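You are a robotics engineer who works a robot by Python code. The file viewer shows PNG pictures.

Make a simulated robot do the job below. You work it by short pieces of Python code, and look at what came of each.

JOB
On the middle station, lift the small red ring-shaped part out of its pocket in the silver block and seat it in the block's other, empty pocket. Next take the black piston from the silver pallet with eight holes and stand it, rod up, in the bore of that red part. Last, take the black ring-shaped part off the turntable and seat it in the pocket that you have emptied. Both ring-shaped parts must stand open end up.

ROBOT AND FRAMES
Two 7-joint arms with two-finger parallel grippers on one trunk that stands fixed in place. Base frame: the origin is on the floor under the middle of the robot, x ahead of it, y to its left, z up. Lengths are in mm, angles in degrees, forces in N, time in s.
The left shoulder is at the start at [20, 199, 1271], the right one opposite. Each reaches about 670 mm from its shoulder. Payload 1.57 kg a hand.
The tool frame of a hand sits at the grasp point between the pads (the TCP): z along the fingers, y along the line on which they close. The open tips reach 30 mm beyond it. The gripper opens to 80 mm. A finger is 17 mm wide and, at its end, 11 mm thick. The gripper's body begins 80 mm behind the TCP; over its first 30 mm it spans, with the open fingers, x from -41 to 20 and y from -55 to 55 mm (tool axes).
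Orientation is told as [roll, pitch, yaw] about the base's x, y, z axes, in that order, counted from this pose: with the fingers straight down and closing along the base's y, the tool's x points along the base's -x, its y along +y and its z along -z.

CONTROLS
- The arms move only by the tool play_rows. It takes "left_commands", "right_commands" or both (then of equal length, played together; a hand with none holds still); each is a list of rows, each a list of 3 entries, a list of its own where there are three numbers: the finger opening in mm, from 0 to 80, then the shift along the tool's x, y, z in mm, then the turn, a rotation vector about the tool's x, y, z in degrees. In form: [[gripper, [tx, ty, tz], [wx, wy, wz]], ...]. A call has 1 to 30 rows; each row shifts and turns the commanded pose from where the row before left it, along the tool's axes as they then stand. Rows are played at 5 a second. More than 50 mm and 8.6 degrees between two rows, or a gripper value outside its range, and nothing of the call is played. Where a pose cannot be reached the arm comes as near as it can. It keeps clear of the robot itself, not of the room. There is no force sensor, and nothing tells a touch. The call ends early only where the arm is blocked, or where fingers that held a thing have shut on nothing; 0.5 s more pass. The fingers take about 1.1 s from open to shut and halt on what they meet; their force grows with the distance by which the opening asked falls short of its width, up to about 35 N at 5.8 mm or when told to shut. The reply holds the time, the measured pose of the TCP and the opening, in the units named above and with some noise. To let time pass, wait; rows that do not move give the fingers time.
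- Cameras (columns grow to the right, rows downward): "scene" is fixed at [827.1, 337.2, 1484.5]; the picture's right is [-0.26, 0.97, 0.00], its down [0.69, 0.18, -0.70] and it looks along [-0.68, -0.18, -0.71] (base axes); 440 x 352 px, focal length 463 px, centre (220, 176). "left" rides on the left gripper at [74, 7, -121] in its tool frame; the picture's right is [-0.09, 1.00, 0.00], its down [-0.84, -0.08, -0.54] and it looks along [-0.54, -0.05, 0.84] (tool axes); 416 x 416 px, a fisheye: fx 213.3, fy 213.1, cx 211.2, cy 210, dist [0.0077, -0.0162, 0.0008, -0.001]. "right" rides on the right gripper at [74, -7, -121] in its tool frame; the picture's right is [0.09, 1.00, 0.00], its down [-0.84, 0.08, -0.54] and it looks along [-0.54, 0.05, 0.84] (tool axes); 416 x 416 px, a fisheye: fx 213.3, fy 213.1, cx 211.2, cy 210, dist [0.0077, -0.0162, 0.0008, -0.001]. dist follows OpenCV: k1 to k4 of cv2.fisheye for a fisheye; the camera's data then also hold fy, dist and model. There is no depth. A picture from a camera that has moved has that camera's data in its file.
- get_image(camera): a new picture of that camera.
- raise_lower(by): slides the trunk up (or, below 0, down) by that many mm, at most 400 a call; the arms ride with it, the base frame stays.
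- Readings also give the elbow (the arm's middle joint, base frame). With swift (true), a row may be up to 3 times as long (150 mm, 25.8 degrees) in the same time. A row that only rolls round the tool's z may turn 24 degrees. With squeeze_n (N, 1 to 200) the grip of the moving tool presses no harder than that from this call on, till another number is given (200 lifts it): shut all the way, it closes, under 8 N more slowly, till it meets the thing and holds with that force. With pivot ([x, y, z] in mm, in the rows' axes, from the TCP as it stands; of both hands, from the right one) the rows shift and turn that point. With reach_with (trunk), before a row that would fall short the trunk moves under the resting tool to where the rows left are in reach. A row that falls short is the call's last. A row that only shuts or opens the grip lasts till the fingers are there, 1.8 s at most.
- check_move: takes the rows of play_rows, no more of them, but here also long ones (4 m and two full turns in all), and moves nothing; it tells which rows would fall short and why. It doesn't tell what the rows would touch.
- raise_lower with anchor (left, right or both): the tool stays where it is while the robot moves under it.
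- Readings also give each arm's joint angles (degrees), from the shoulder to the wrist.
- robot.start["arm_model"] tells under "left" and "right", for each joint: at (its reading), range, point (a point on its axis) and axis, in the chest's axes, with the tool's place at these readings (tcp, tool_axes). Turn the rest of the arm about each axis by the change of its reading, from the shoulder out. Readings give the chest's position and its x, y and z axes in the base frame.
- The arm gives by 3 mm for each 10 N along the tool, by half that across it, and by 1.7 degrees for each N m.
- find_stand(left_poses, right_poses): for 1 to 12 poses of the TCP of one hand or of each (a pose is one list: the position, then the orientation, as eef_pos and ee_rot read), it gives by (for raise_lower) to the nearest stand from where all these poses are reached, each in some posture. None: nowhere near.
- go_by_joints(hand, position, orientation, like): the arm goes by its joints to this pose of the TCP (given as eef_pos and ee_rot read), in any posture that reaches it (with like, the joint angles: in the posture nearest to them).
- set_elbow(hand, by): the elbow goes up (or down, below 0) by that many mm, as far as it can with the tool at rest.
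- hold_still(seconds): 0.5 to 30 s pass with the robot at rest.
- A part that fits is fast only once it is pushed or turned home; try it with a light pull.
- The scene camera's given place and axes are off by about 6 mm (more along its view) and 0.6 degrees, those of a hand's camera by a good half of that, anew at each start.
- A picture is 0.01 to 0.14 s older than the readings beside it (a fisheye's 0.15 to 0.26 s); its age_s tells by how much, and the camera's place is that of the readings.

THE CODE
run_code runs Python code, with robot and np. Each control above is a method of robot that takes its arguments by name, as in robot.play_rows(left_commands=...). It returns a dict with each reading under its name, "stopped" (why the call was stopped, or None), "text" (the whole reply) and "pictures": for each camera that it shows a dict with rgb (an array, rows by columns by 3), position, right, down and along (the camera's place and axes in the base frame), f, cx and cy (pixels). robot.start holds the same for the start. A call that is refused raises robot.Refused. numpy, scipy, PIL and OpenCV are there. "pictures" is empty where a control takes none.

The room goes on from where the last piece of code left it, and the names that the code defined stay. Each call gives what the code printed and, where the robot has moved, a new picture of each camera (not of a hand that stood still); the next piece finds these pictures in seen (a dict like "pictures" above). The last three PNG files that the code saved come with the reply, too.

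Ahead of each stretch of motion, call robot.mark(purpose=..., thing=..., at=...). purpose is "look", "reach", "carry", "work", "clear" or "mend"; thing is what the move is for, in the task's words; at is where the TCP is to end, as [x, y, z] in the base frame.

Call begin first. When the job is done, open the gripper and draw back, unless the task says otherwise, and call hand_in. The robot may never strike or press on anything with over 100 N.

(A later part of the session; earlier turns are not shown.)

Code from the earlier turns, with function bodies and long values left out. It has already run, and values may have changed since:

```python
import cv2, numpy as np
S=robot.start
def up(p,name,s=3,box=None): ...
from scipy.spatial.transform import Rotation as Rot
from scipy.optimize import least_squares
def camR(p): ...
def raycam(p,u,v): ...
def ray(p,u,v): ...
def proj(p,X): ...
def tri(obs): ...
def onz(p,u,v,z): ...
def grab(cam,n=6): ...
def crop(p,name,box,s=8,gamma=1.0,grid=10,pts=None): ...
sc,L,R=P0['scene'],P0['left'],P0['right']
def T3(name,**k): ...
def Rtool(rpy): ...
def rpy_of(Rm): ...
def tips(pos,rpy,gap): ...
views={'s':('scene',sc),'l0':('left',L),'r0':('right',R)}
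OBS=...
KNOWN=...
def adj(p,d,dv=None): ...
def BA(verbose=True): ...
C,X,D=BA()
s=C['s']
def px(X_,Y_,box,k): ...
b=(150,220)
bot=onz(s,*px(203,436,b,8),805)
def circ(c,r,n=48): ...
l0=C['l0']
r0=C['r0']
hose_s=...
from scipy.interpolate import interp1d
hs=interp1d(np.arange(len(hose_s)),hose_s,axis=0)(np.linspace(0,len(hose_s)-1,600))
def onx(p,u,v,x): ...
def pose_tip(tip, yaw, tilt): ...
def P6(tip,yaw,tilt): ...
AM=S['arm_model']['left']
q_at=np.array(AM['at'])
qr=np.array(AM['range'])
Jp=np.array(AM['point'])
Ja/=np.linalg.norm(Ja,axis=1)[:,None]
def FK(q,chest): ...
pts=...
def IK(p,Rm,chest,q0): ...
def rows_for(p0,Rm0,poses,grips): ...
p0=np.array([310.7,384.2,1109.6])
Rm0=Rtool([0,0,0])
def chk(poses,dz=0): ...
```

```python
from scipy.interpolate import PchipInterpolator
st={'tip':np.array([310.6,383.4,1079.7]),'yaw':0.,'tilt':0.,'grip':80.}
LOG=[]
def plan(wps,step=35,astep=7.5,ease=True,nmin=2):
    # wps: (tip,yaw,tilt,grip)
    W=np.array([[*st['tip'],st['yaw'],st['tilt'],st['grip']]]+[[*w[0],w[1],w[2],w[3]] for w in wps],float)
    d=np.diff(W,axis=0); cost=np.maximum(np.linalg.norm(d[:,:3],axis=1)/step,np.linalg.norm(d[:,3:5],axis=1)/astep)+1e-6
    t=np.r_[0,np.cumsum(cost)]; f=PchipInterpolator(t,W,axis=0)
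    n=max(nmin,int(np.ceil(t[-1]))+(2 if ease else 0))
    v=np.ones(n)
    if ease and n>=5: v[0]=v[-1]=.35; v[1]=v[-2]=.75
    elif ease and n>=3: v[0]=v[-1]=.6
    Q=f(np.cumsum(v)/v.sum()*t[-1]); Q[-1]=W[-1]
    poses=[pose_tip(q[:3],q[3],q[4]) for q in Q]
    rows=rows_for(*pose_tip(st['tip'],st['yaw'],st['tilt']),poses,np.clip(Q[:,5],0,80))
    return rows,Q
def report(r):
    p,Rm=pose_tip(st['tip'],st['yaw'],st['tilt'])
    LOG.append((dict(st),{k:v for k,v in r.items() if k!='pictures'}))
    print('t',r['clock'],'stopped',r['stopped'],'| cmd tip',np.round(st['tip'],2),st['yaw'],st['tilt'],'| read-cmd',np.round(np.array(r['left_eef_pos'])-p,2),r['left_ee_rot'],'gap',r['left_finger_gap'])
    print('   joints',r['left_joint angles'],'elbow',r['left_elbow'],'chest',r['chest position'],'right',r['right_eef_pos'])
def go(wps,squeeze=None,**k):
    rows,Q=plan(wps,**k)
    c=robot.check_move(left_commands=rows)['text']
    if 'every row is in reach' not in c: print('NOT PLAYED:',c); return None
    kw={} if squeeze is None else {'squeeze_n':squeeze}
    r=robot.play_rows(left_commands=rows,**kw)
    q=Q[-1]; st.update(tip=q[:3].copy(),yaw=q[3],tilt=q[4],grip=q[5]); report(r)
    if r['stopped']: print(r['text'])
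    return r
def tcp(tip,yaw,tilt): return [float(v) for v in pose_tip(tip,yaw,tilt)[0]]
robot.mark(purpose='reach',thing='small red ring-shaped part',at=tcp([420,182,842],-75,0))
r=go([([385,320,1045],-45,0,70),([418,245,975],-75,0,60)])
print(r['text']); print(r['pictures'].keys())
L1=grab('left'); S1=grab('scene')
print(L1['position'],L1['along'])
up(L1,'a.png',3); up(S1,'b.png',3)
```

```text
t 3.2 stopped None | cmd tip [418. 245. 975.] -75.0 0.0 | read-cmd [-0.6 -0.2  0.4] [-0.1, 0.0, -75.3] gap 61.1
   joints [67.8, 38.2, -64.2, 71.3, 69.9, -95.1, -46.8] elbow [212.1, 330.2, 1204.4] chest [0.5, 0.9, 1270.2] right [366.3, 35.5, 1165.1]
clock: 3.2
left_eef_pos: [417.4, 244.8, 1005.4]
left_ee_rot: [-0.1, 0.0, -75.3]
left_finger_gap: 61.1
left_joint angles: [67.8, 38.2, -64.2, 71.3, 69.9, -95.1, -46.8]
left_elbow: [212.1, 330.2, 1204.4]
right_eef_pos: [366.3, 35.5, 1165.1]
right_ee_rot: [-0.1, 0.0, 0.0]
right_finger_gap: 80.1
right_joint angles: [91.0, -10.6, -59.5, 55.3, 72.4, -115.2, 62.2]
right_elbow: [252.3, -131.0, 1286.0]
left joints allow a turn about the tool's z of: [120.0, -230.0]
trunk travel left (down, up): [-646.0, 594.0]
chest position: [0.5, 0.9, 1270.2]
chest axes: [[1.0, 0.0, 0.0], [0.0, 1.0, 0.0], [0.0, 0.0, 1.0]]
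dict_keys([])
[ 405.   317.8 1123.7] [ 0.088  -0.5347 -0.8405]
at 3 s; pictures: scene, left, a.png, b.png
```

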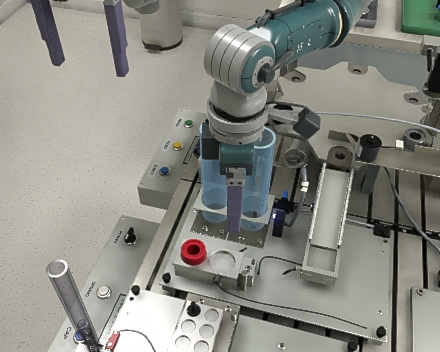

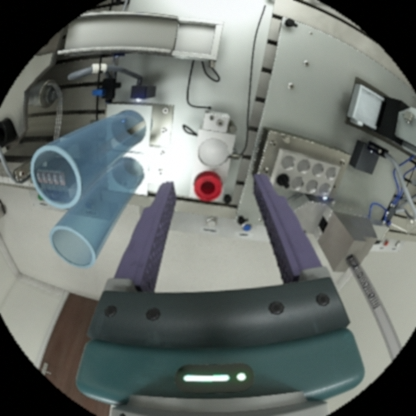

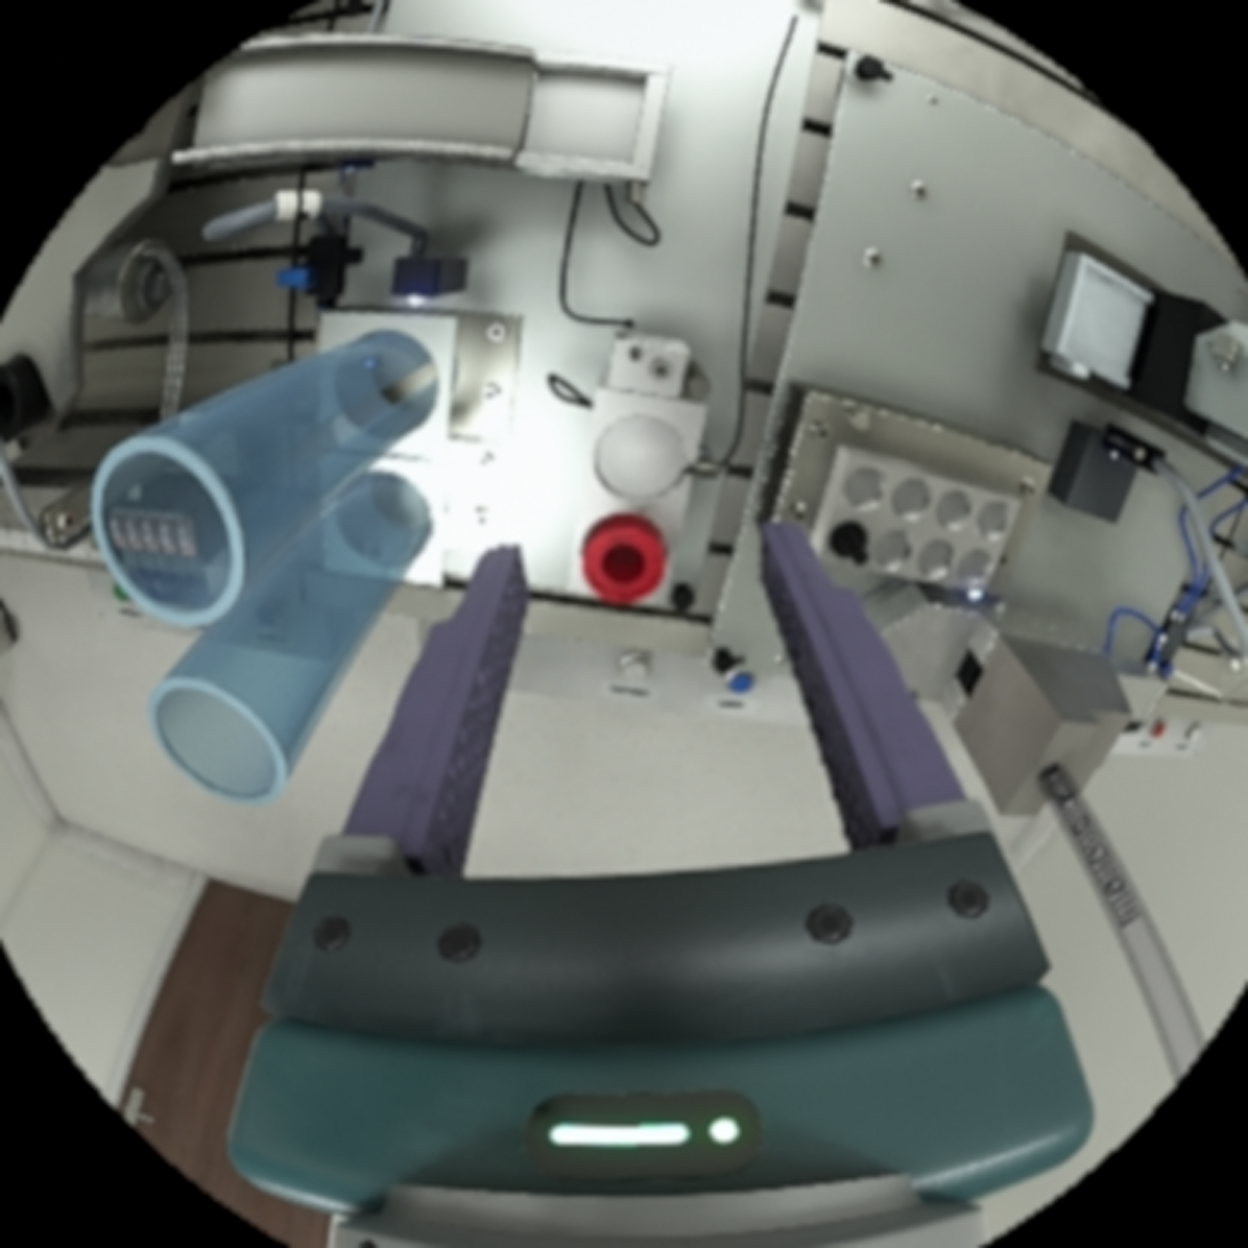

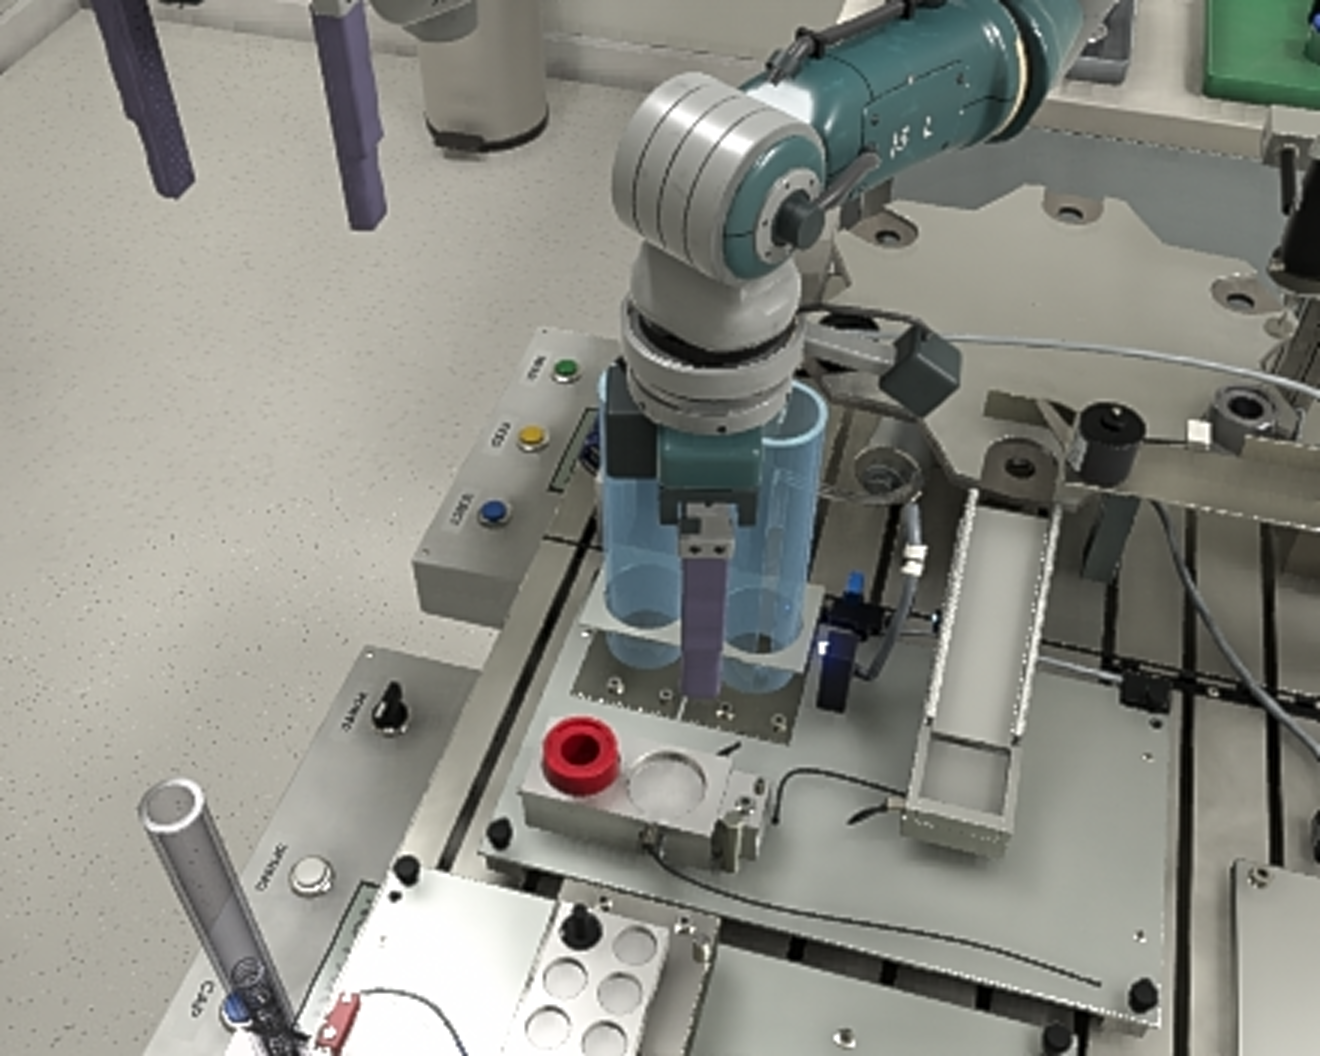

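```python
print(seen['left']['position'],seen['left']['along'],seen['left']['right'])
print(robot.get_image(camera='right')['pictures']['right']['position'])
a,b_,_=FK(r['left_joint angles'],np.array([0,0,1271.])); print(a,rpy_of(b_))
Mrot=Rtool([0,0,0]).T@camR(L); print(Mrot); print(Rtool([0,0,-75]).T@camR(L1)); print(Rtool([0,0,0]).T@camR(R))
l1=adj(L1,D['left'])
nm=list(X); pp=proj(l1,np.array([X[n] for n in nm])); print({n:np.round(q,1).tolist() for n,q in zip(nm,pp)})
crop(L1,'a.png',(180,95,350,240),8,1.0,pts=pp)
crop(L1,'b.png',(230,0,350,110),8,1.0,pts=pp)
crop(L1,'c.png',(0,110,130,280),7,1.0,pts=pp)
```

```text
[ 405.   317.8 1123.7] [ 0.088  -0.5347 -0.8405] [ 0.9859  0.1673 -0.0032]
[ 293.7   28.1 1285.4]
[ 417.59600414  245.4512671  1005.31412425] [-9.38409957e-02  3.58632041e-02 -7.50859132e+01]
[[-9.220e-02 -8.359e-01 -5.410e-01]
 [ 9.958e-01 -7.760e-02 -4.980e-02]
 [-3.000e-04 -5.433e-01  8.396e-01]]
[[-0.09357031 -0.83690631 -0.53925662]
 [ 0.9956067  -0.07692857 -0.05338907]
 [ 0.0032     -0.5419      0.8405    ]]
[[ 9.230e-02 -8.371e-01 -5.391e-01]
 [ 9.957e-01  7.780e-02  4.970e-02]
 [ 4.000e-04 -5.415e-01  8.408e-01]]
{'knob1': [240.8, 220.8], 'knob2': [289.7, 22.9], 'knob3': [226.9, 198.9], 'knob4': [270.5, -4.6], 'blue': [246.6, 229.0], 'white': [210.9, 222.8], 'disp': [211.3, 211.3], 'pscrew': [142.4, 223.2], 'hole1': [147.7, -16.5], 'screw2': [164.2, -15.8], 'screw5': [291.4, 86.4], 'screw6': [307.0, 64.0], 'cend': [265.3, 5.7], 'plscrew': [210.0, -38.2], 'c2end': [210.4, 107.7], 'tube1': [70.6, 246.4], 'tube2': [53.5, 176.4], 'yellow': [61.9, 200.7], 'blue2': [88.2, 205.3], 'disp2': [75.7, 191.5], 'pscrew2': [107.2, 218.2], 'redbore': [207.3, 187.9], 'sol': [27.9, 0.5], 'blackbore': [0.7, 133.5]}
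at 3 s; pictures: a.png, b.png, c.png
```

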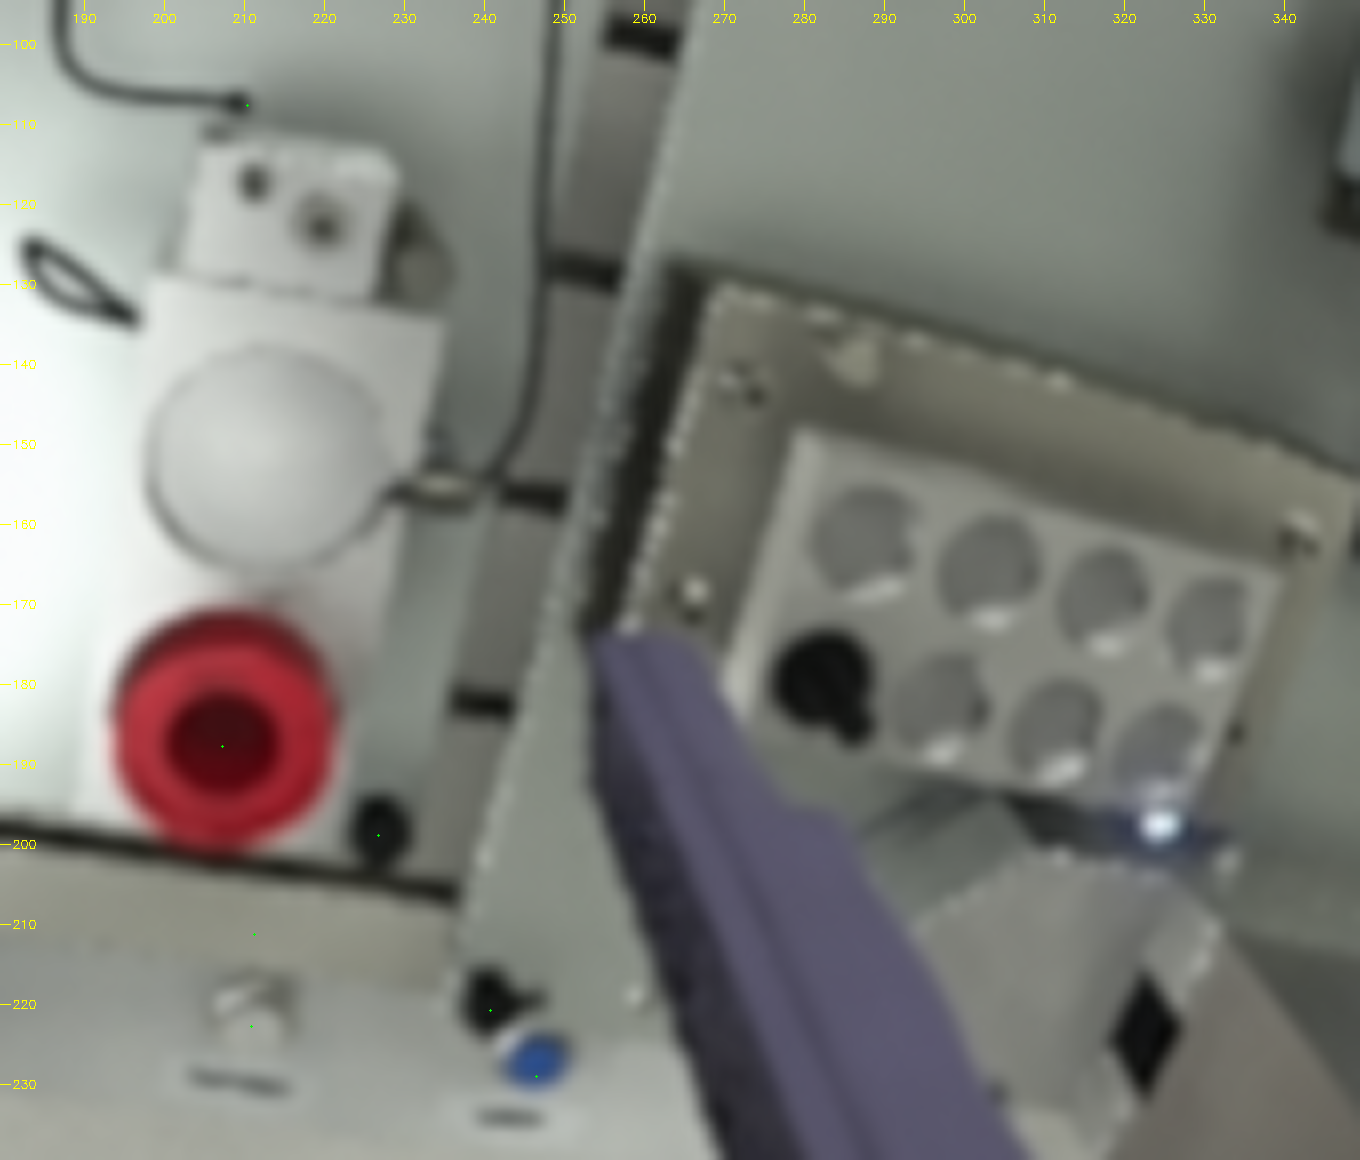

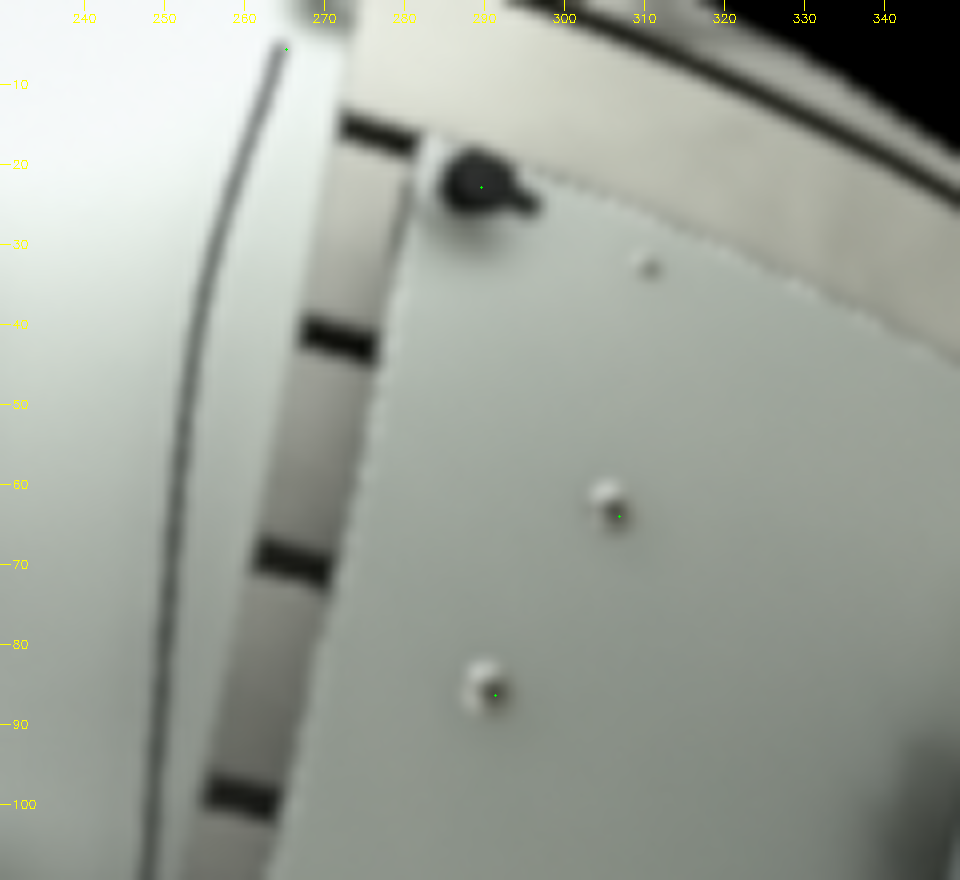

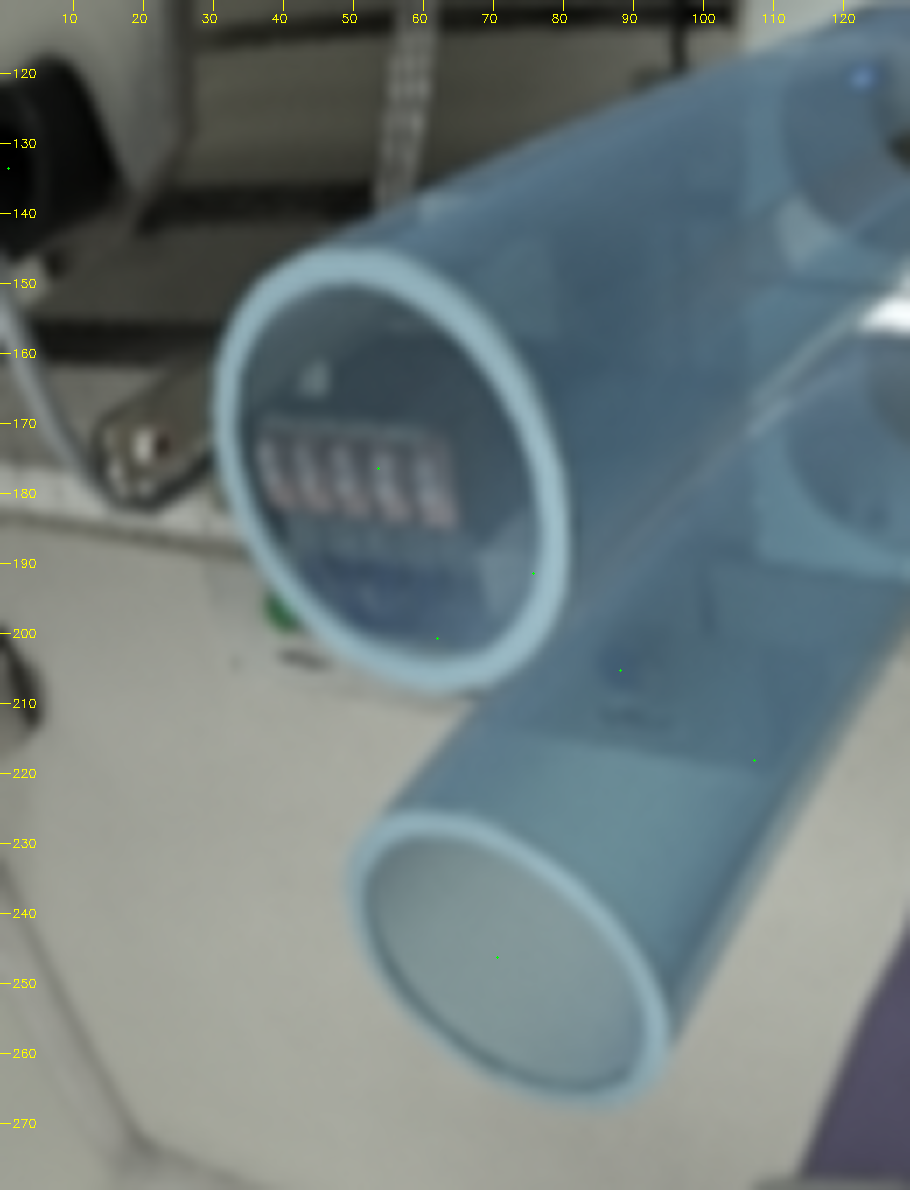

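```python
POSE={'l0':(np.array([310.6,383.4,1109.7]),Rtool([0,0,0])),'l1':pose_tip(st['tip'],st['yaw'],st['tilt'])}
r=go([([420,195,915],-75,0,58),([420,182,872],-75,0,56)],step=30)
L2=grab('left',8); S2=grab('scene',8); POSE['l2']=pose_tip(st['tip'],st['yaw'],st['tilt'])
a,b_,_=FK(r['left_joint angles'],np.array([0,0,1271.])); print(a,rpy_of(b_))
print(L2['position'],POSE['l2'][1].T@(L2['position']-POSE['l2'][0]))
up(L2,'a.png',3); crop(S2,'b.png',(140,170,280,340),7)
```

```text
t 5.2 stopped None | cmd tip [420. 182. 872.] -75.0 0.0 | read-cmd [-0.1  0.6  0.9] [0.2, 0.1, -75.1] gap 54.8
   joints [58.9, 23.1, -68.6, 56.4, 61.7, -80.8, -44.8] elbow [221.9, 267.1, 1158.4] chest [0.5, 0.9, 1270.2] right [366.4, 35.5, 1165.1]
[420.39190388 182.52296383 903.14347156] [  0.17833025   0.17102374 -75.02416   ]
[ 406.5  253.9 1022.2] [  72.94412402    5.56909069 -120.2       ]
at 5 s; pictures: scene, left, a.png, b.png
```

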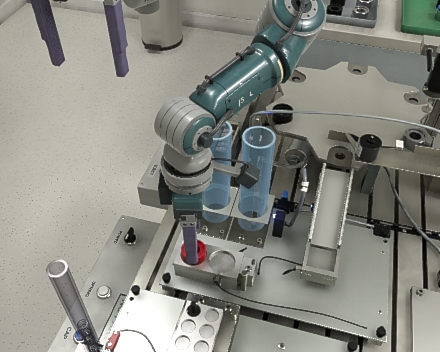

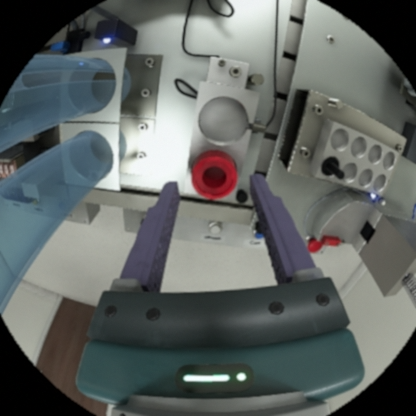

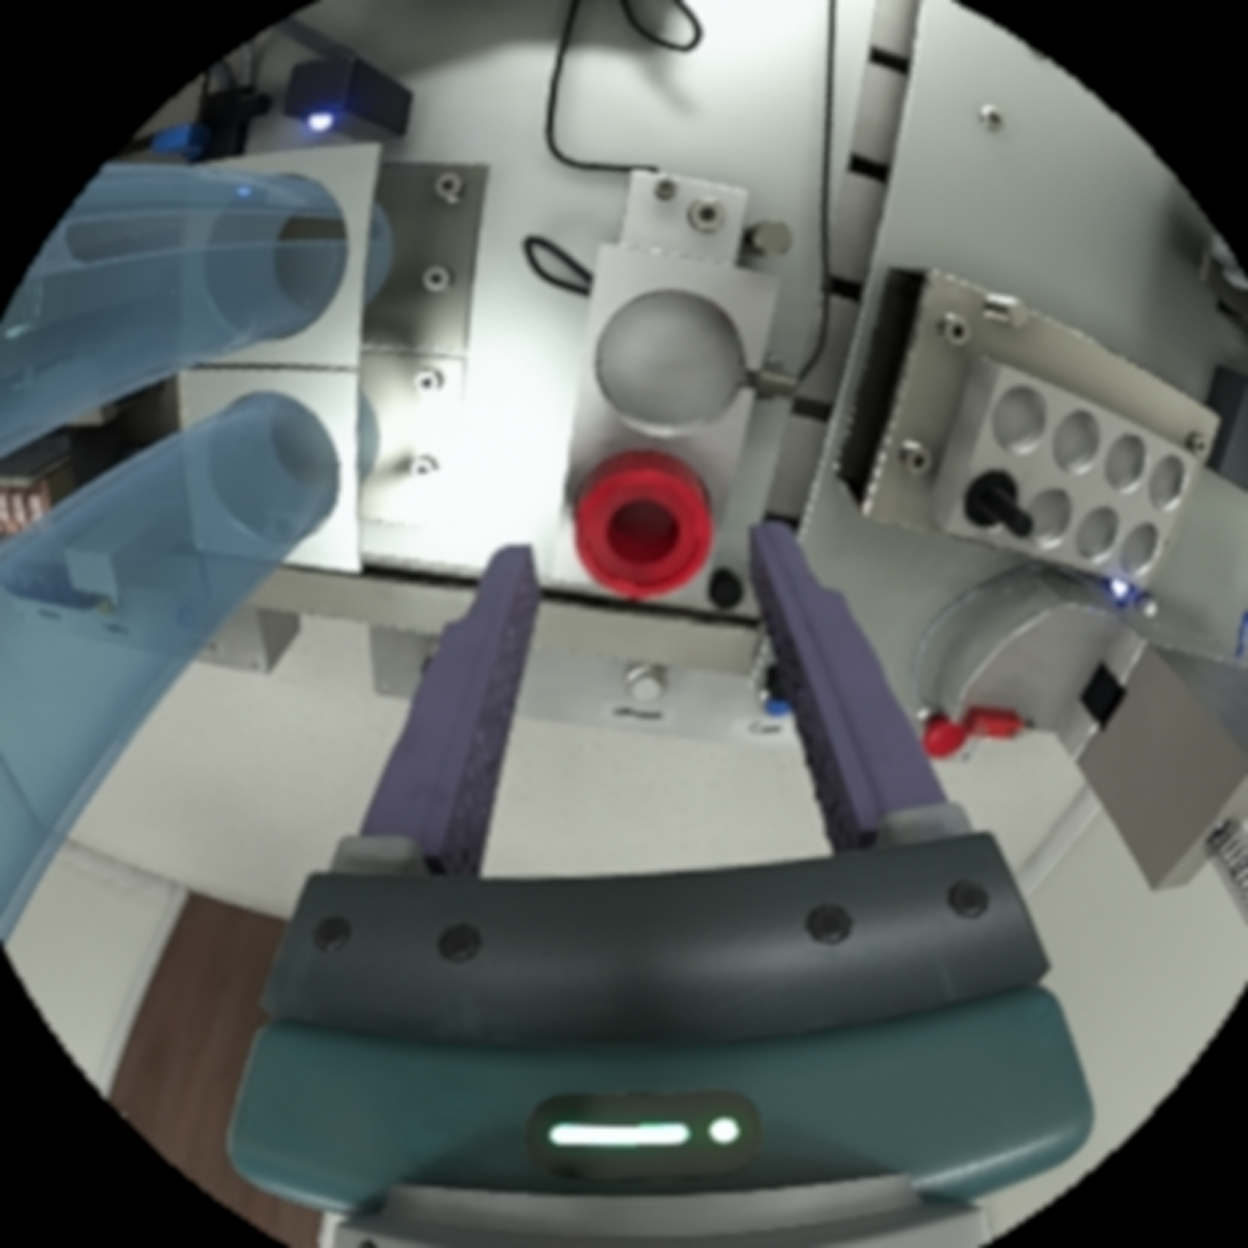

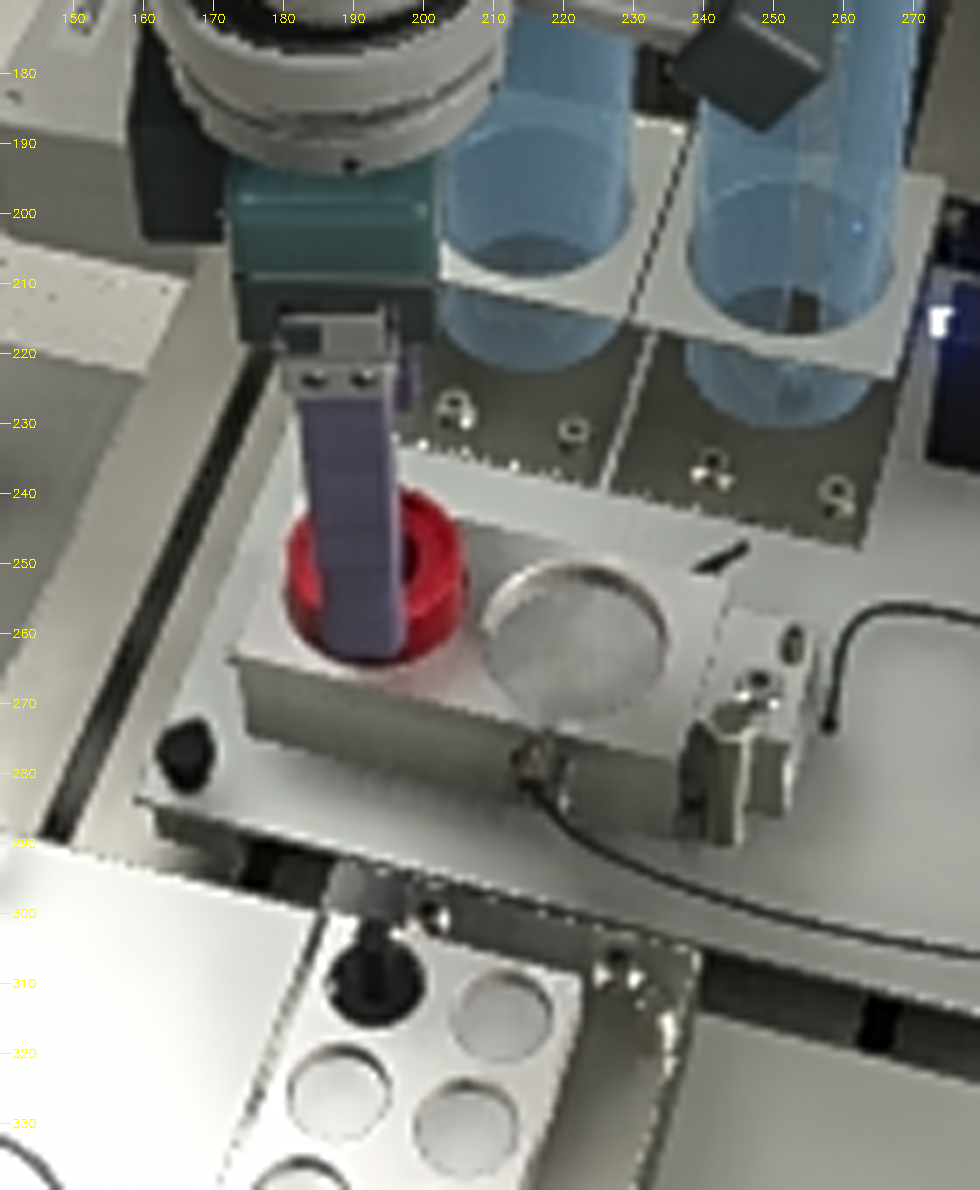

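```python
crop(L2,'a.png',(160,50,280,210),8,0.9)
crop(L2,'b.png',(290,85,410,205),10,0.8)
crop(L2,'c.png',(90,25,210,200),7,1.2)
```

```text
at 5 s; pictures: a.png, b.png, c.png
```

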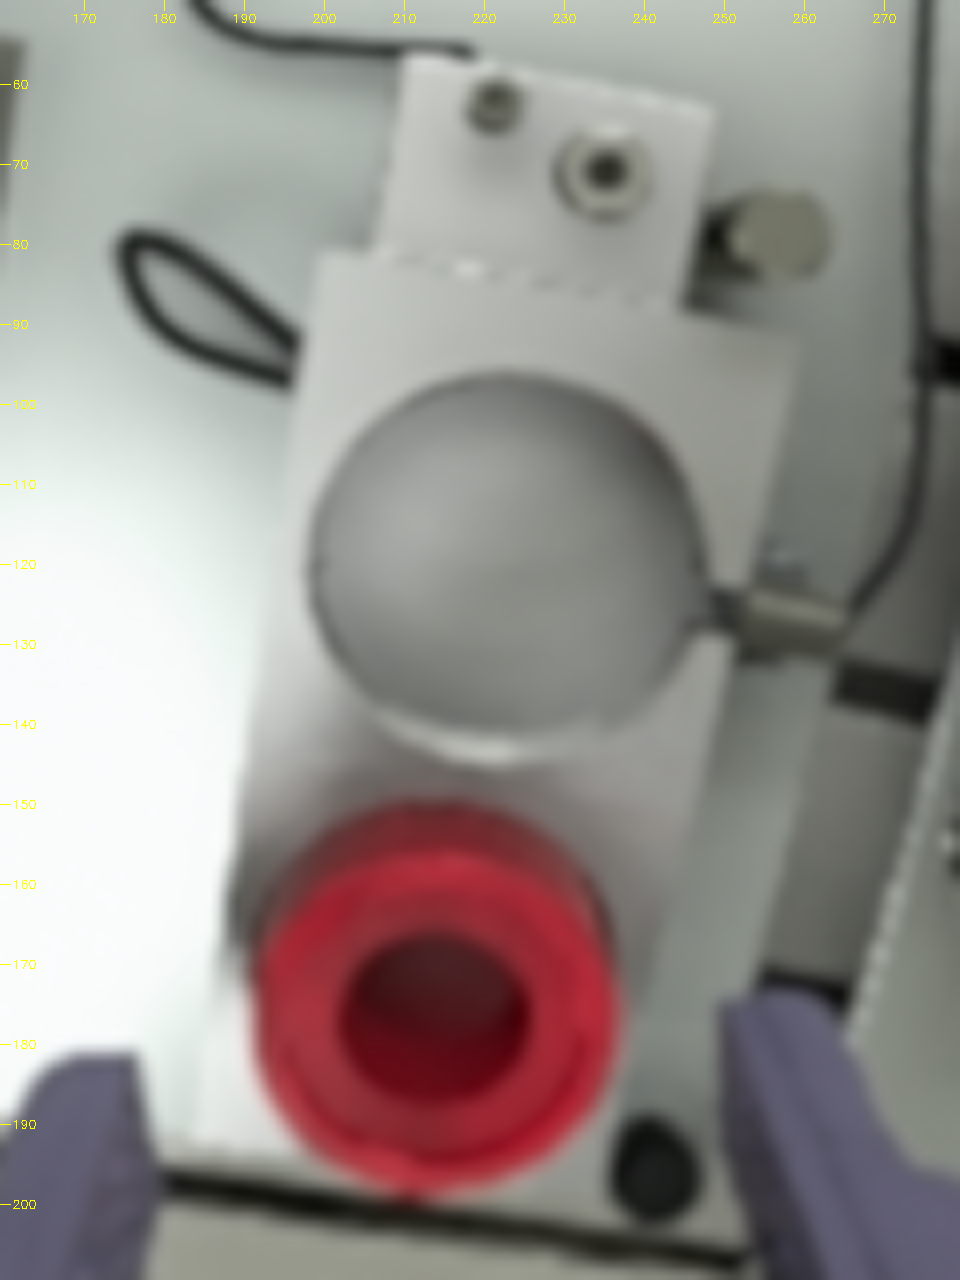

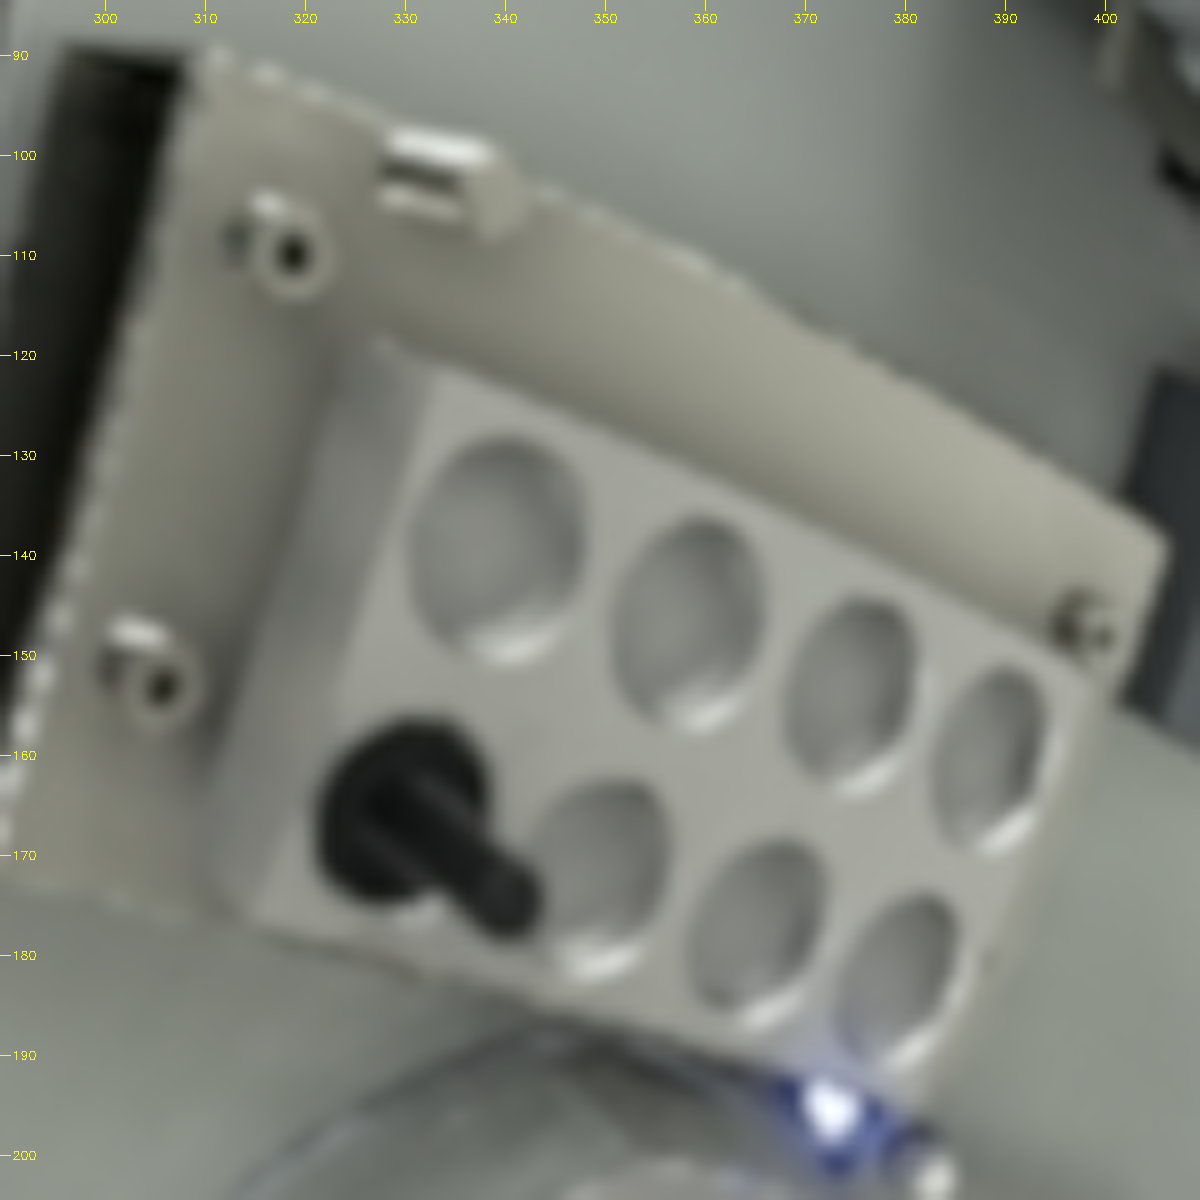

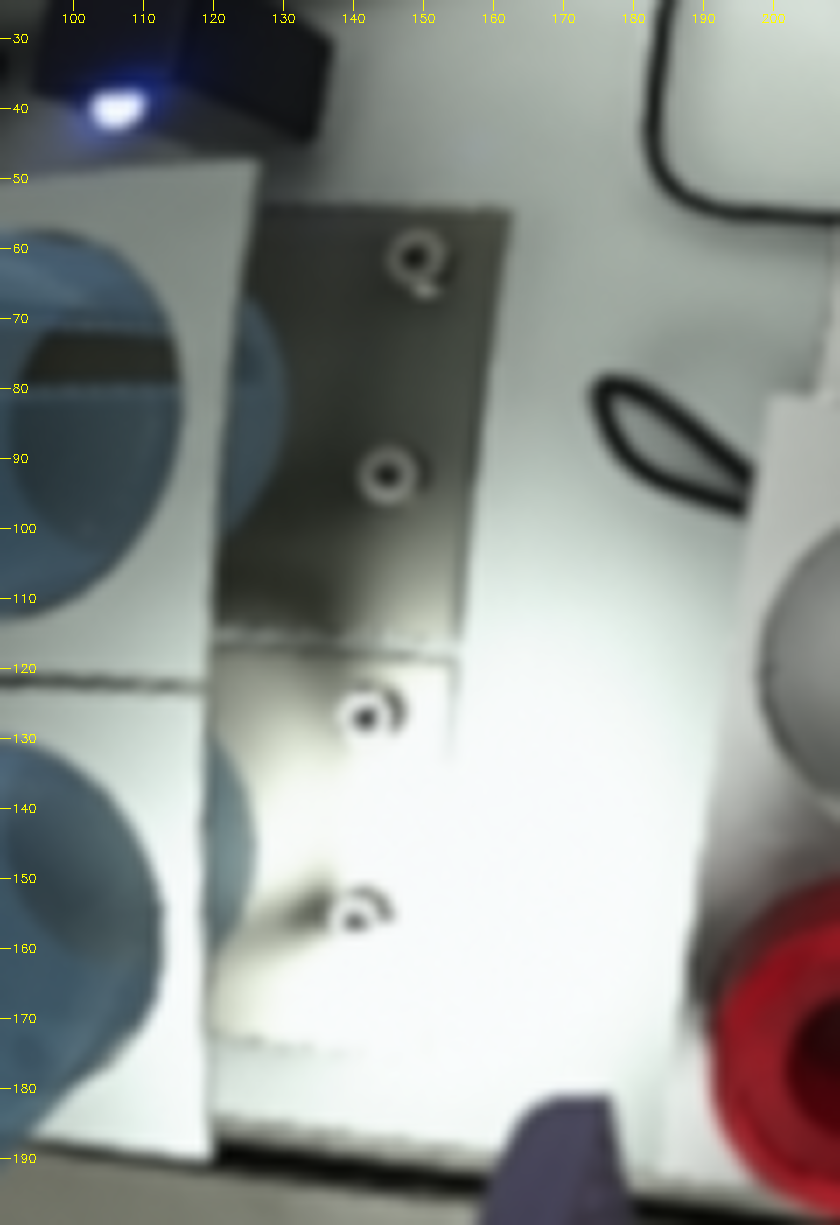

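```python
from scipy.ndimage import map_coordinates, gaussian_filter1d
from scipy.sparse import lil_matrix
U,_,Vt=np.linalg.svd(np.array([[-.0923,-.8366,-.540],[.9957,-.0777,-.050],[0,-.5423,.8402]])); Mrot=U@Vt; Mpos=np.array([74,7,-121.])
def handview(p,pose):
    q=dict(p); q['position']=pose[0]+pose[1]@Mpos; q['right'],q['down'],q['along']=(pose[1]@Mrot).T; return q
def estpose(r):
    a,b,_=FK(r['left_joint angles'],np.array([0,0,1271.+TRUNK]))
    p2=np.array(r['left_eef_pos']); R2=Rtool(r['left_ee_rot']); p3,R3=pose_tip(st['tip'],st['yaw'],st['tilt'])
    return .5*a+.3*p2+.2*p3, Rot.from_matrix([b,R2,R3]).mean([.5,.3,.2]).as_matrix()
TRUNK=-0.3
POSE['l2']=estpose(r); POSE['l1']=(np.array([417.6,245.2,1005.2]),Rtool([-.08,.02,-75.13]))
views['l0']=('left',handview(L,POSE['l0'])); views['l1']=('left',handview(L1,POSE['l1'])); views['l2']=('left',handview(L2,POSE['l2']))
def add(v,box,k,**d):
    for n,q in d.items(): OBS.setdefault(n,{})[v]=px(q[0],q[1],box,k)+tuple(q[2:])
add('l2',(160,50),8,cbig=(605,171),hex=(780,235),knob3=(655,1168),redbore=(435,1017))
add('l2',(290,85),10,psA=(293,254),psB=(161,686),rod=(509,900),h01=(497,549),h11=(687,622),h21=(850,696),h31=(988,760),h10=(593,880),h20=(756,932),h30=(897,980))
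add('l2',(90,25),7,ms4=(415,257),ms3=(387,475),ms2=(365,717),ms1=(354,920),mpc=(513,210,.7),tpc1=(260,159,.7),tpc2=(214,1160,.7))
add('l2',(0,0),3,screw5=(992,119,.7),white=(647,686,.7))
add('s',(150,220),8,ms1=(438,62),ms2=(575,91),ms3=(734,128),ms4=(876,158),cbig=(787,377),hex=(748,425),psB=(408,638),psA=(625,694),mpc=(905,226,.7))
add('s',(170,290),16,rod=(372,213),h01=(668,404),h10=(296,578),h11=(586,657),h20=(204,841),h21=(504,921))
add('s',(125,90),7,tpc1=(995,940,.7),tpc2=(476,826,.7))
add('l1',(180,95),8,c2end=(240,103),cbig=(322,228),redbore=(222,744),knob3=(379,831),knob1=(488,1002),blue=(537,1061),white=(252,1022),psA=(753,392),rod=(853,726),h01=(863,541),h11=(989,571),h21=(1102,600),h31=(1210,628),h10=(941,707),h20=(1056,733),h30=(1159,755))
add('l1',(230,0),8,knob2=(477,182),screw6=(612,512),screw5=(491,691),cend=(282,42))
CIRC={}   # name -> {'init':(x,y,z,r),'obs':{view:Nx2}}
FING=[((176.3,180.7),(249.3,174.5),55.3),((160.5,183.0),(265,173.7),80)]
def edges(p,c,r,w=1.8,chan=None,sign=0,a0=0,a1=360,n=48,thr=2):
    im=np.asarray(p['rgb'],float); g=im.mean(2) if chan is None else im@np.array(chan,float)
    out=[]; rr=np.linspace(r-w,r+w,61)
    for a in np.radians(np.linspace(a0,a1,n,endpoint=False)):
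        Pp=np.array(c)+np.outer(rr,[np.cos(a),np.sin(a),0]); q=proj(p,Pp)
        pr=map_coordinates(g,[q[:,1],q[:,0]],order=3,mode='nearest'); dl=np.linalg.norm(q[1]-q[0])
        d=gaussian_filter1d(pr,.4/dl,order=1,mode='nearest')/dl; d=np.abs(d) if sign==0 else d*sign
        i=d.argmax()
        if 3<i<57 and d[i]>thr: out.append(q[i])
    return np.array(out)
def BA(verbose=True,show=None):
    names=[n for n in OBS if len(OBS[n])>1]; vn=[v for v in views if v!='s']; cn=list(CIRC)
    X0=[tri([(views[v][1],*uv[:2]) for v,uv in OBS[n].items()])[0] for n in names]
    ci={'scene':0,'left':6,'right':12}
    def cams(x):
        return {v:adj(p,x[ci[c]:ci[c]+6],None if v=='s' else x[18+6*vn.index(v):24+6*vn.index(v)]) for v,(c,p) in views.items()}
    n0=18+6*len(vn); n1=n0+3*len(names); n2=n1+4*len(cn)
    byv={v:([i for i,n in enumerate(names) if v in OBS[n]]) for v in views}
    uvs={v:np.array([OBS[names[i]][v][:2] for i in byv[v]]).reshape(-1,2) for v in views}
    sg={v:np.array([(OBS[names[i]][v]+(.4,))[2] for i in byv[v]]).reshape(-1,1) for v in views}
    rays={(n,v):np.array([raycam(views[v][1],*q) for q in e]) for n in cn for v,e in CIRC[n]['obs'].items()}
    tv=handview(L,(np.zeros(3),np.eye(3)))
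    def cres(C,x,n,v):
        c=x[n1+4*cn.index(n):n1+4*cn.index(n)+4]; d=rays[n,v]@camR(C[v]).T; o=C[v]['position']; t=(c[2]-o[2])/d[:,2]
        Pp=o+d*t[:,None]; return (np.linalg.norm(Pp[:,:2]-c[:2],axis=1)-c[3])*C[v]['f']/t
    def f(x):
        C=cams(x); r=[x[0:6]/[6,6,10,.6,.6,.6],x[6:12]/[2.5,2.5,2.5,.35,.35,.35],x[12:18]/[3,3,3,.35,.35,.35]]
        r.append(x[18:n0]/np.tile([.4,.4,.4,.1,.1,.1],len(vn)))
        X=x[n0:n1].reshape(-1,3)
        for v in views:
            if byv[v]: r.append(((proj(C[v],X[byv[v]])-uvs[v])/sg[v]).ravel())
        for v,Xk,uv,s in KNOWN: r.append((proj(C[v],Xk)-uv)/s)
        for (n,v) in rays:
            e=cres(C,x,n,v); r.append((e-.7*e.mean())/.6)
        fx,fe,fz=x[n2:n2+3]; t=adj(tv,x[6:12]); r.append([(fx-8)/.7,fe/1.,(fz-29.7)/.7])
        for a,b,g in FING: r.append(((proj(t,[[fx,-g/2-fe,fz],[fx,g/2+fe,fz]])-[a,b])/.5).ravel())
        return np.concatenate(r)
    res=least_squares(f,np.r_[np.zeros(n0),np.ravel(X0),np.ravel([CIRC[n]['init'] for n in cn]),8,0,30],loss='soft_l1',f_scale=2,x_scale='jac')
    x=res.x; C=cams(x); X=dict(zip(names,x[n0:n1].reshape(-1,3)))
    sd=np.sqrt(np.diag(np.linalg.pinv(res.jac.T@res.jac)))
    for i,n in enumerate(cn): CIRC[n]['init']=x[n1+4*i:n1+4*i+4]
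    if verbose:
        for c,i in ci.items(): print(c,np.round(x[i:i+6],2),'+-',np.round(sd[i:i+6],2))
        for i,v in enumerate(vn): print(v,np.round(x[18+6*i:24+6*i],2))
        print('finger',x[n2:])
        for i,n in enumerate(names):
            e={v:np.round(proj(C[v],X[n])-uv[:2],1).tolist() for v,uv in OBS[n].items()}
            if show is None or n in show or np.abs(list(e.values())).max()>.9: print(n,np.round(X[n],1),np.round(sd[n0+3*i:n0+3*i+3],1),e)
        for v,Xk,uv,s in KNOWN: print('known',v,np.round(proj(C[v],Xk)-uv,1))
        for n in cn: print('circle',n,np.round(CIRC[n]['init'],2),{v:(len(rays[n,v]),round(float(cres(C,x,n,v).mean()),2),round(float(cres(C,x,n,v).std()),2)) for v in CIRC[n]['obs']})
    return C,X,{c:x[i:i+6] for c,i in ci.items()}
C,X,D=BA()
```

```text
scene [-0.67  1.53  8.43 -1.01 -0.13 -0.48] +- [2.04 2.43 1.69 0.2  0.16 0.15]
left [-1.8  -1.28 -0.34 -0.14 -0.04  0.24] +- [0.52 0.72 1.04 0.13 0.15 0.17]
right [ 0.54 -0.39 -1.6  -0.13  0.13 -0.11] +- [1.55 1.49 1.3  0.17 0.19 0.19]
l0 [-0.04 -0.01  0.21 -0.    0.    0.  ]
r0 [-0.02  0.01  0.02  0.01 -0.01  0.01]
l1 [ 0.15  0.   -0.41 -0.03 -0.01 -0.02]
l2 [-0.12  0.01  0.21  0.02 -0.01  0.  ]
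finger [ 8.01046729  0.93998562 29.52676282]
knob1 [493.1 106.3 812.2] [0.8 1.1 1.7] {'s': [-0.0, 0.0], 'l0': [-0.0, -0.1], 'r0': [0.1, -0.1], 'l1': [0.1, 0.1]}
knob2 [494.3 448.8 811.8] [1.  1.  1.8] {'s': [-0.0, -0.0], 'l0': [0.3, 0.1], 'r0': [0.0, -0.2], 'l1': [-0.0, 0.2]}
knob3 [459.4 146.6 812.3] [0.7 1.  1.7] {'s': [-0.0, 0.1], 'r0': [0.2, 0.1], 'l2': [-0.2, 0.2], 'l1': [0.1, -0.2]}
knob4 [459.7 488.5 812.4] [1.3 1.1 2.3] {'s': [-0.0, 0.0], 'r0': [0.1, -0.0]}
blue [546.2   8.  699.7] [1.2 1.7 2.4] {'s': [0.9, 0.4], 'l0': [-0.4, 0.2], 'r0': [-0.4, -0.1], 'l1': [-0.2, 0.6]}
white [454.7   9.8 698.1] [1.1 1.5 2.4] {'s': [-0.1, -0.1], 'r0': [-0.0, 0.3], 'l2': [-0.7, -0.4], 'l1': [0.1, -0.1]}
disp [449.8  41.7 694.1] [1.2 1.5 2.7] {'s': [-0.3, 0.0], 'r0': [0.4, -0.2]}
pscrew [278.1 -27.9 689. ] [1.6 1.7 3.3] {'s': [0.3, -0.0], 'r0': [-0.4, 0.2]}
hole1 [279.3 492.3 801.8] [1.2 1.1 2.2] {'s': [-0.0, -0.0], 'l0': [0.1, -0.0]}
screw2 [306.7 487.6 804.4] [1.2 1.  2.1] {'s': [-0.1, -0.0], 'l0': [0.2, -0.0]}
screw5 [518.1 348.8 805.1] [0.9 0.9 1.7] {'s': [0.1, 0.1], 'l0': [-0.3, -0.2], 'r0': [-0.2, 0.2], 'l2': [0.3, -0.6], 'l1': [-0.1, 0.1]}
screw6 [534.4 392.4 805. ] [1.5 1.2 2.8] {'l0': [-0.1, -0.1], 'r0': [0.1, -0.0], 'l1': [0.1, 0.0]}
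cend [456.2 469.2 806.1] [1.  1.  1.8] {'s': [0.2, -0.1], 'l0': [0.1, 0.0], 'l1': [-0.0, 0.4]}
plscrew [363.2 551.2 794.8] [1.3 1.2 2.1] {'s': [-0.2, 0.0], 'l0': [0.3, -0.0]}
c2end [406.8 289.1 805.2] [0.7 0.8 1.9] {'s': [-0.1, -0.1], 'l0': [0.0, -0.2], 'l1': [0.2, -0.0]}
tube1 [ 299.1  186.  1008. ] [0.7 0.7 1.2] {'s': [0.0, 0.1], 'l0': [-0.1, 0.0], 'r0': [0.0, -0.0]}
tube2 [ 299.3  254.3 1008.1] [0.6 0.6 1.2] {'s': [0.3, 0.1], 'l0': [-0.1, 0.2], 'r0': [-0.1, -0.2]}
yellow [ 37.   11.6 699.3] [2.1 1.8 3.6] {'s': [0.0, 0.0], 'l0': [0.0, 0.1], 'r0': [0.0, -0.1]}
blue2 [127.9  11.6 700.8] [2.3 1.7 4. ] {'s': [-0.1, 0.0], 'r0': [0.1, -0.1]}
disp2 [ 88.5  43.9 693.3] [2.5 1.6 4.3] {'s': [0.1, -0.0], 'r0': [-0.1, 0.1]}
pscrew2 [177.2 -27.7 691.8] [2.  1.8 3.9] {'s': [-0.3, 0.1], 'r0': [0.3, -0.2]}
redbore [420.9 182.  852.5] [0.5 0.8 1.5] {'s': [-0.0, 0.0], 'l0': [0.0, 0.1], 'r0': [-0.0, 0.2], 'l2': [-0.2, 0.1], 'l1': [0.1, -0.3]}
sol [212.7 425.3 976. ] [0.9 0.7 1.6] {'s': [0.1, 0.0], 'l0': [-0.0, 0.0]}
blackbore [115.8 266.4 921.5] [1.  0.9 1.9] {'l0': [-0.0, -0.0], 'r0': [-0.0, 0.0]}
cbig [422.6 274.2 843.2] [0.6 0.7 1.7] {'l2': [0.0, 0.1], 's': [0.1, -0.0], 'l1': [-0.0, -0.1]}
hex [439.8 270.8 850.6] [0.6 0.7 1.7] {'l2': [-0.0, 0.3], 's': [0.6, 0.0]}
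psA [499.8 261.1 847.3] [0.7 0.8 1.5] {'l2': [-0.1, -0.1], 's': [0.1, 0.1], 'l1': [0.1, 0.4]}
psB [499.6 219.  847.4] [0.7 0.9 1.5] {'l2': [-0.0, 0.0], 's': [0.0, 0.0]}
rod [523.2 215.8 877.2] [0.8 0.9 1.4] {'l2': [-0.1, 0.1], 's': [0.3, 0.1], 'l1': [-0.0, 0.1]}
h01 [523.6 242.3 856.8] [0.8 0.9 1.4] {'l2': [-0.1, -0.2], 's': [-0.2, -0.1], 'l1': [0.2, 0.0]}
h11 [548.5 242.3 856.9] [0.8 0.9 1.4] {'l2': [0.1, 0.0], 's': [-0.1, 0.0], 'l1': [-0.1, -0.1]}
h21 [573.2 242.2 857.3] [0.9 1.  1.4] {'l2': [0.1, -0.1], 's': [-0.2, -0.0], 'l1': [-0.1, 0.0]}
h31 [600.4 241.8 855.2] [2.2 1.1 2.5] {'l2': [0.0, 0.0], 'l1': [-0.0, -0.0]}
h10 [548.5 215.1 857.4] [0.8 0.9 1.4] {'l2': [0.1, -0.2], 's': [-0.4, -0.2], 'l1': [-0.0, -0.2]}
h20 [573.4 215.1 857.5] [0.9 1.  1.4] {'l2': [0.3, 0.0], 's': [-0.4, -0.1], 'l1': [-0.3, -0.4]}
h30 [600.  214.5 855.8] [2.4 1.3 2.7] {'l2': [0.0, 0.2], 'l1': [-0.0, -0.3]}
ms4 [343.3 277.2 811.6] [1.1 0.7 2.8] {'l2': [-0.0, -0.0], 's': [-0.0, 0.0]}
ms3 [342.7 245.  810.1] [1.2 0.7 3.1] {'l2': [-0.0, -0.0], 's': [-0.0, -0.0]}
ms2 [342.4 208.7 810.2] [1.2 0.9 3.1] {'l2': [-0.0, 0.0], 's': [0.1, 0.0]}
ms1 [341.9 176.3 809.1] [1.2 1.2 2.9] {'l2': [0.0, -0.1], 's': [-0.1, -0.1]}
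mpc [354.1 285.9 804. ] [1.4 1.  3.7] {'l2': [-0.1, -0.2], 's': [-0.3, 0.1]}
tpc1 [332.2 286.4 845.6] [1.9 0.9 4. ] {'l2': [0.1, 0.1], 's': [0.3, -0.1]}
tpc2 [332.5 152.6 846.9] [1.8 1.9 3.6] {'l2': [0.2, -0.2], 's': [-0.2, -0.4]}
known s [ 0.1 -0.3]
known s [-0.  -0.2]
at 5 s; pictures: none, as the robot has not moved
```

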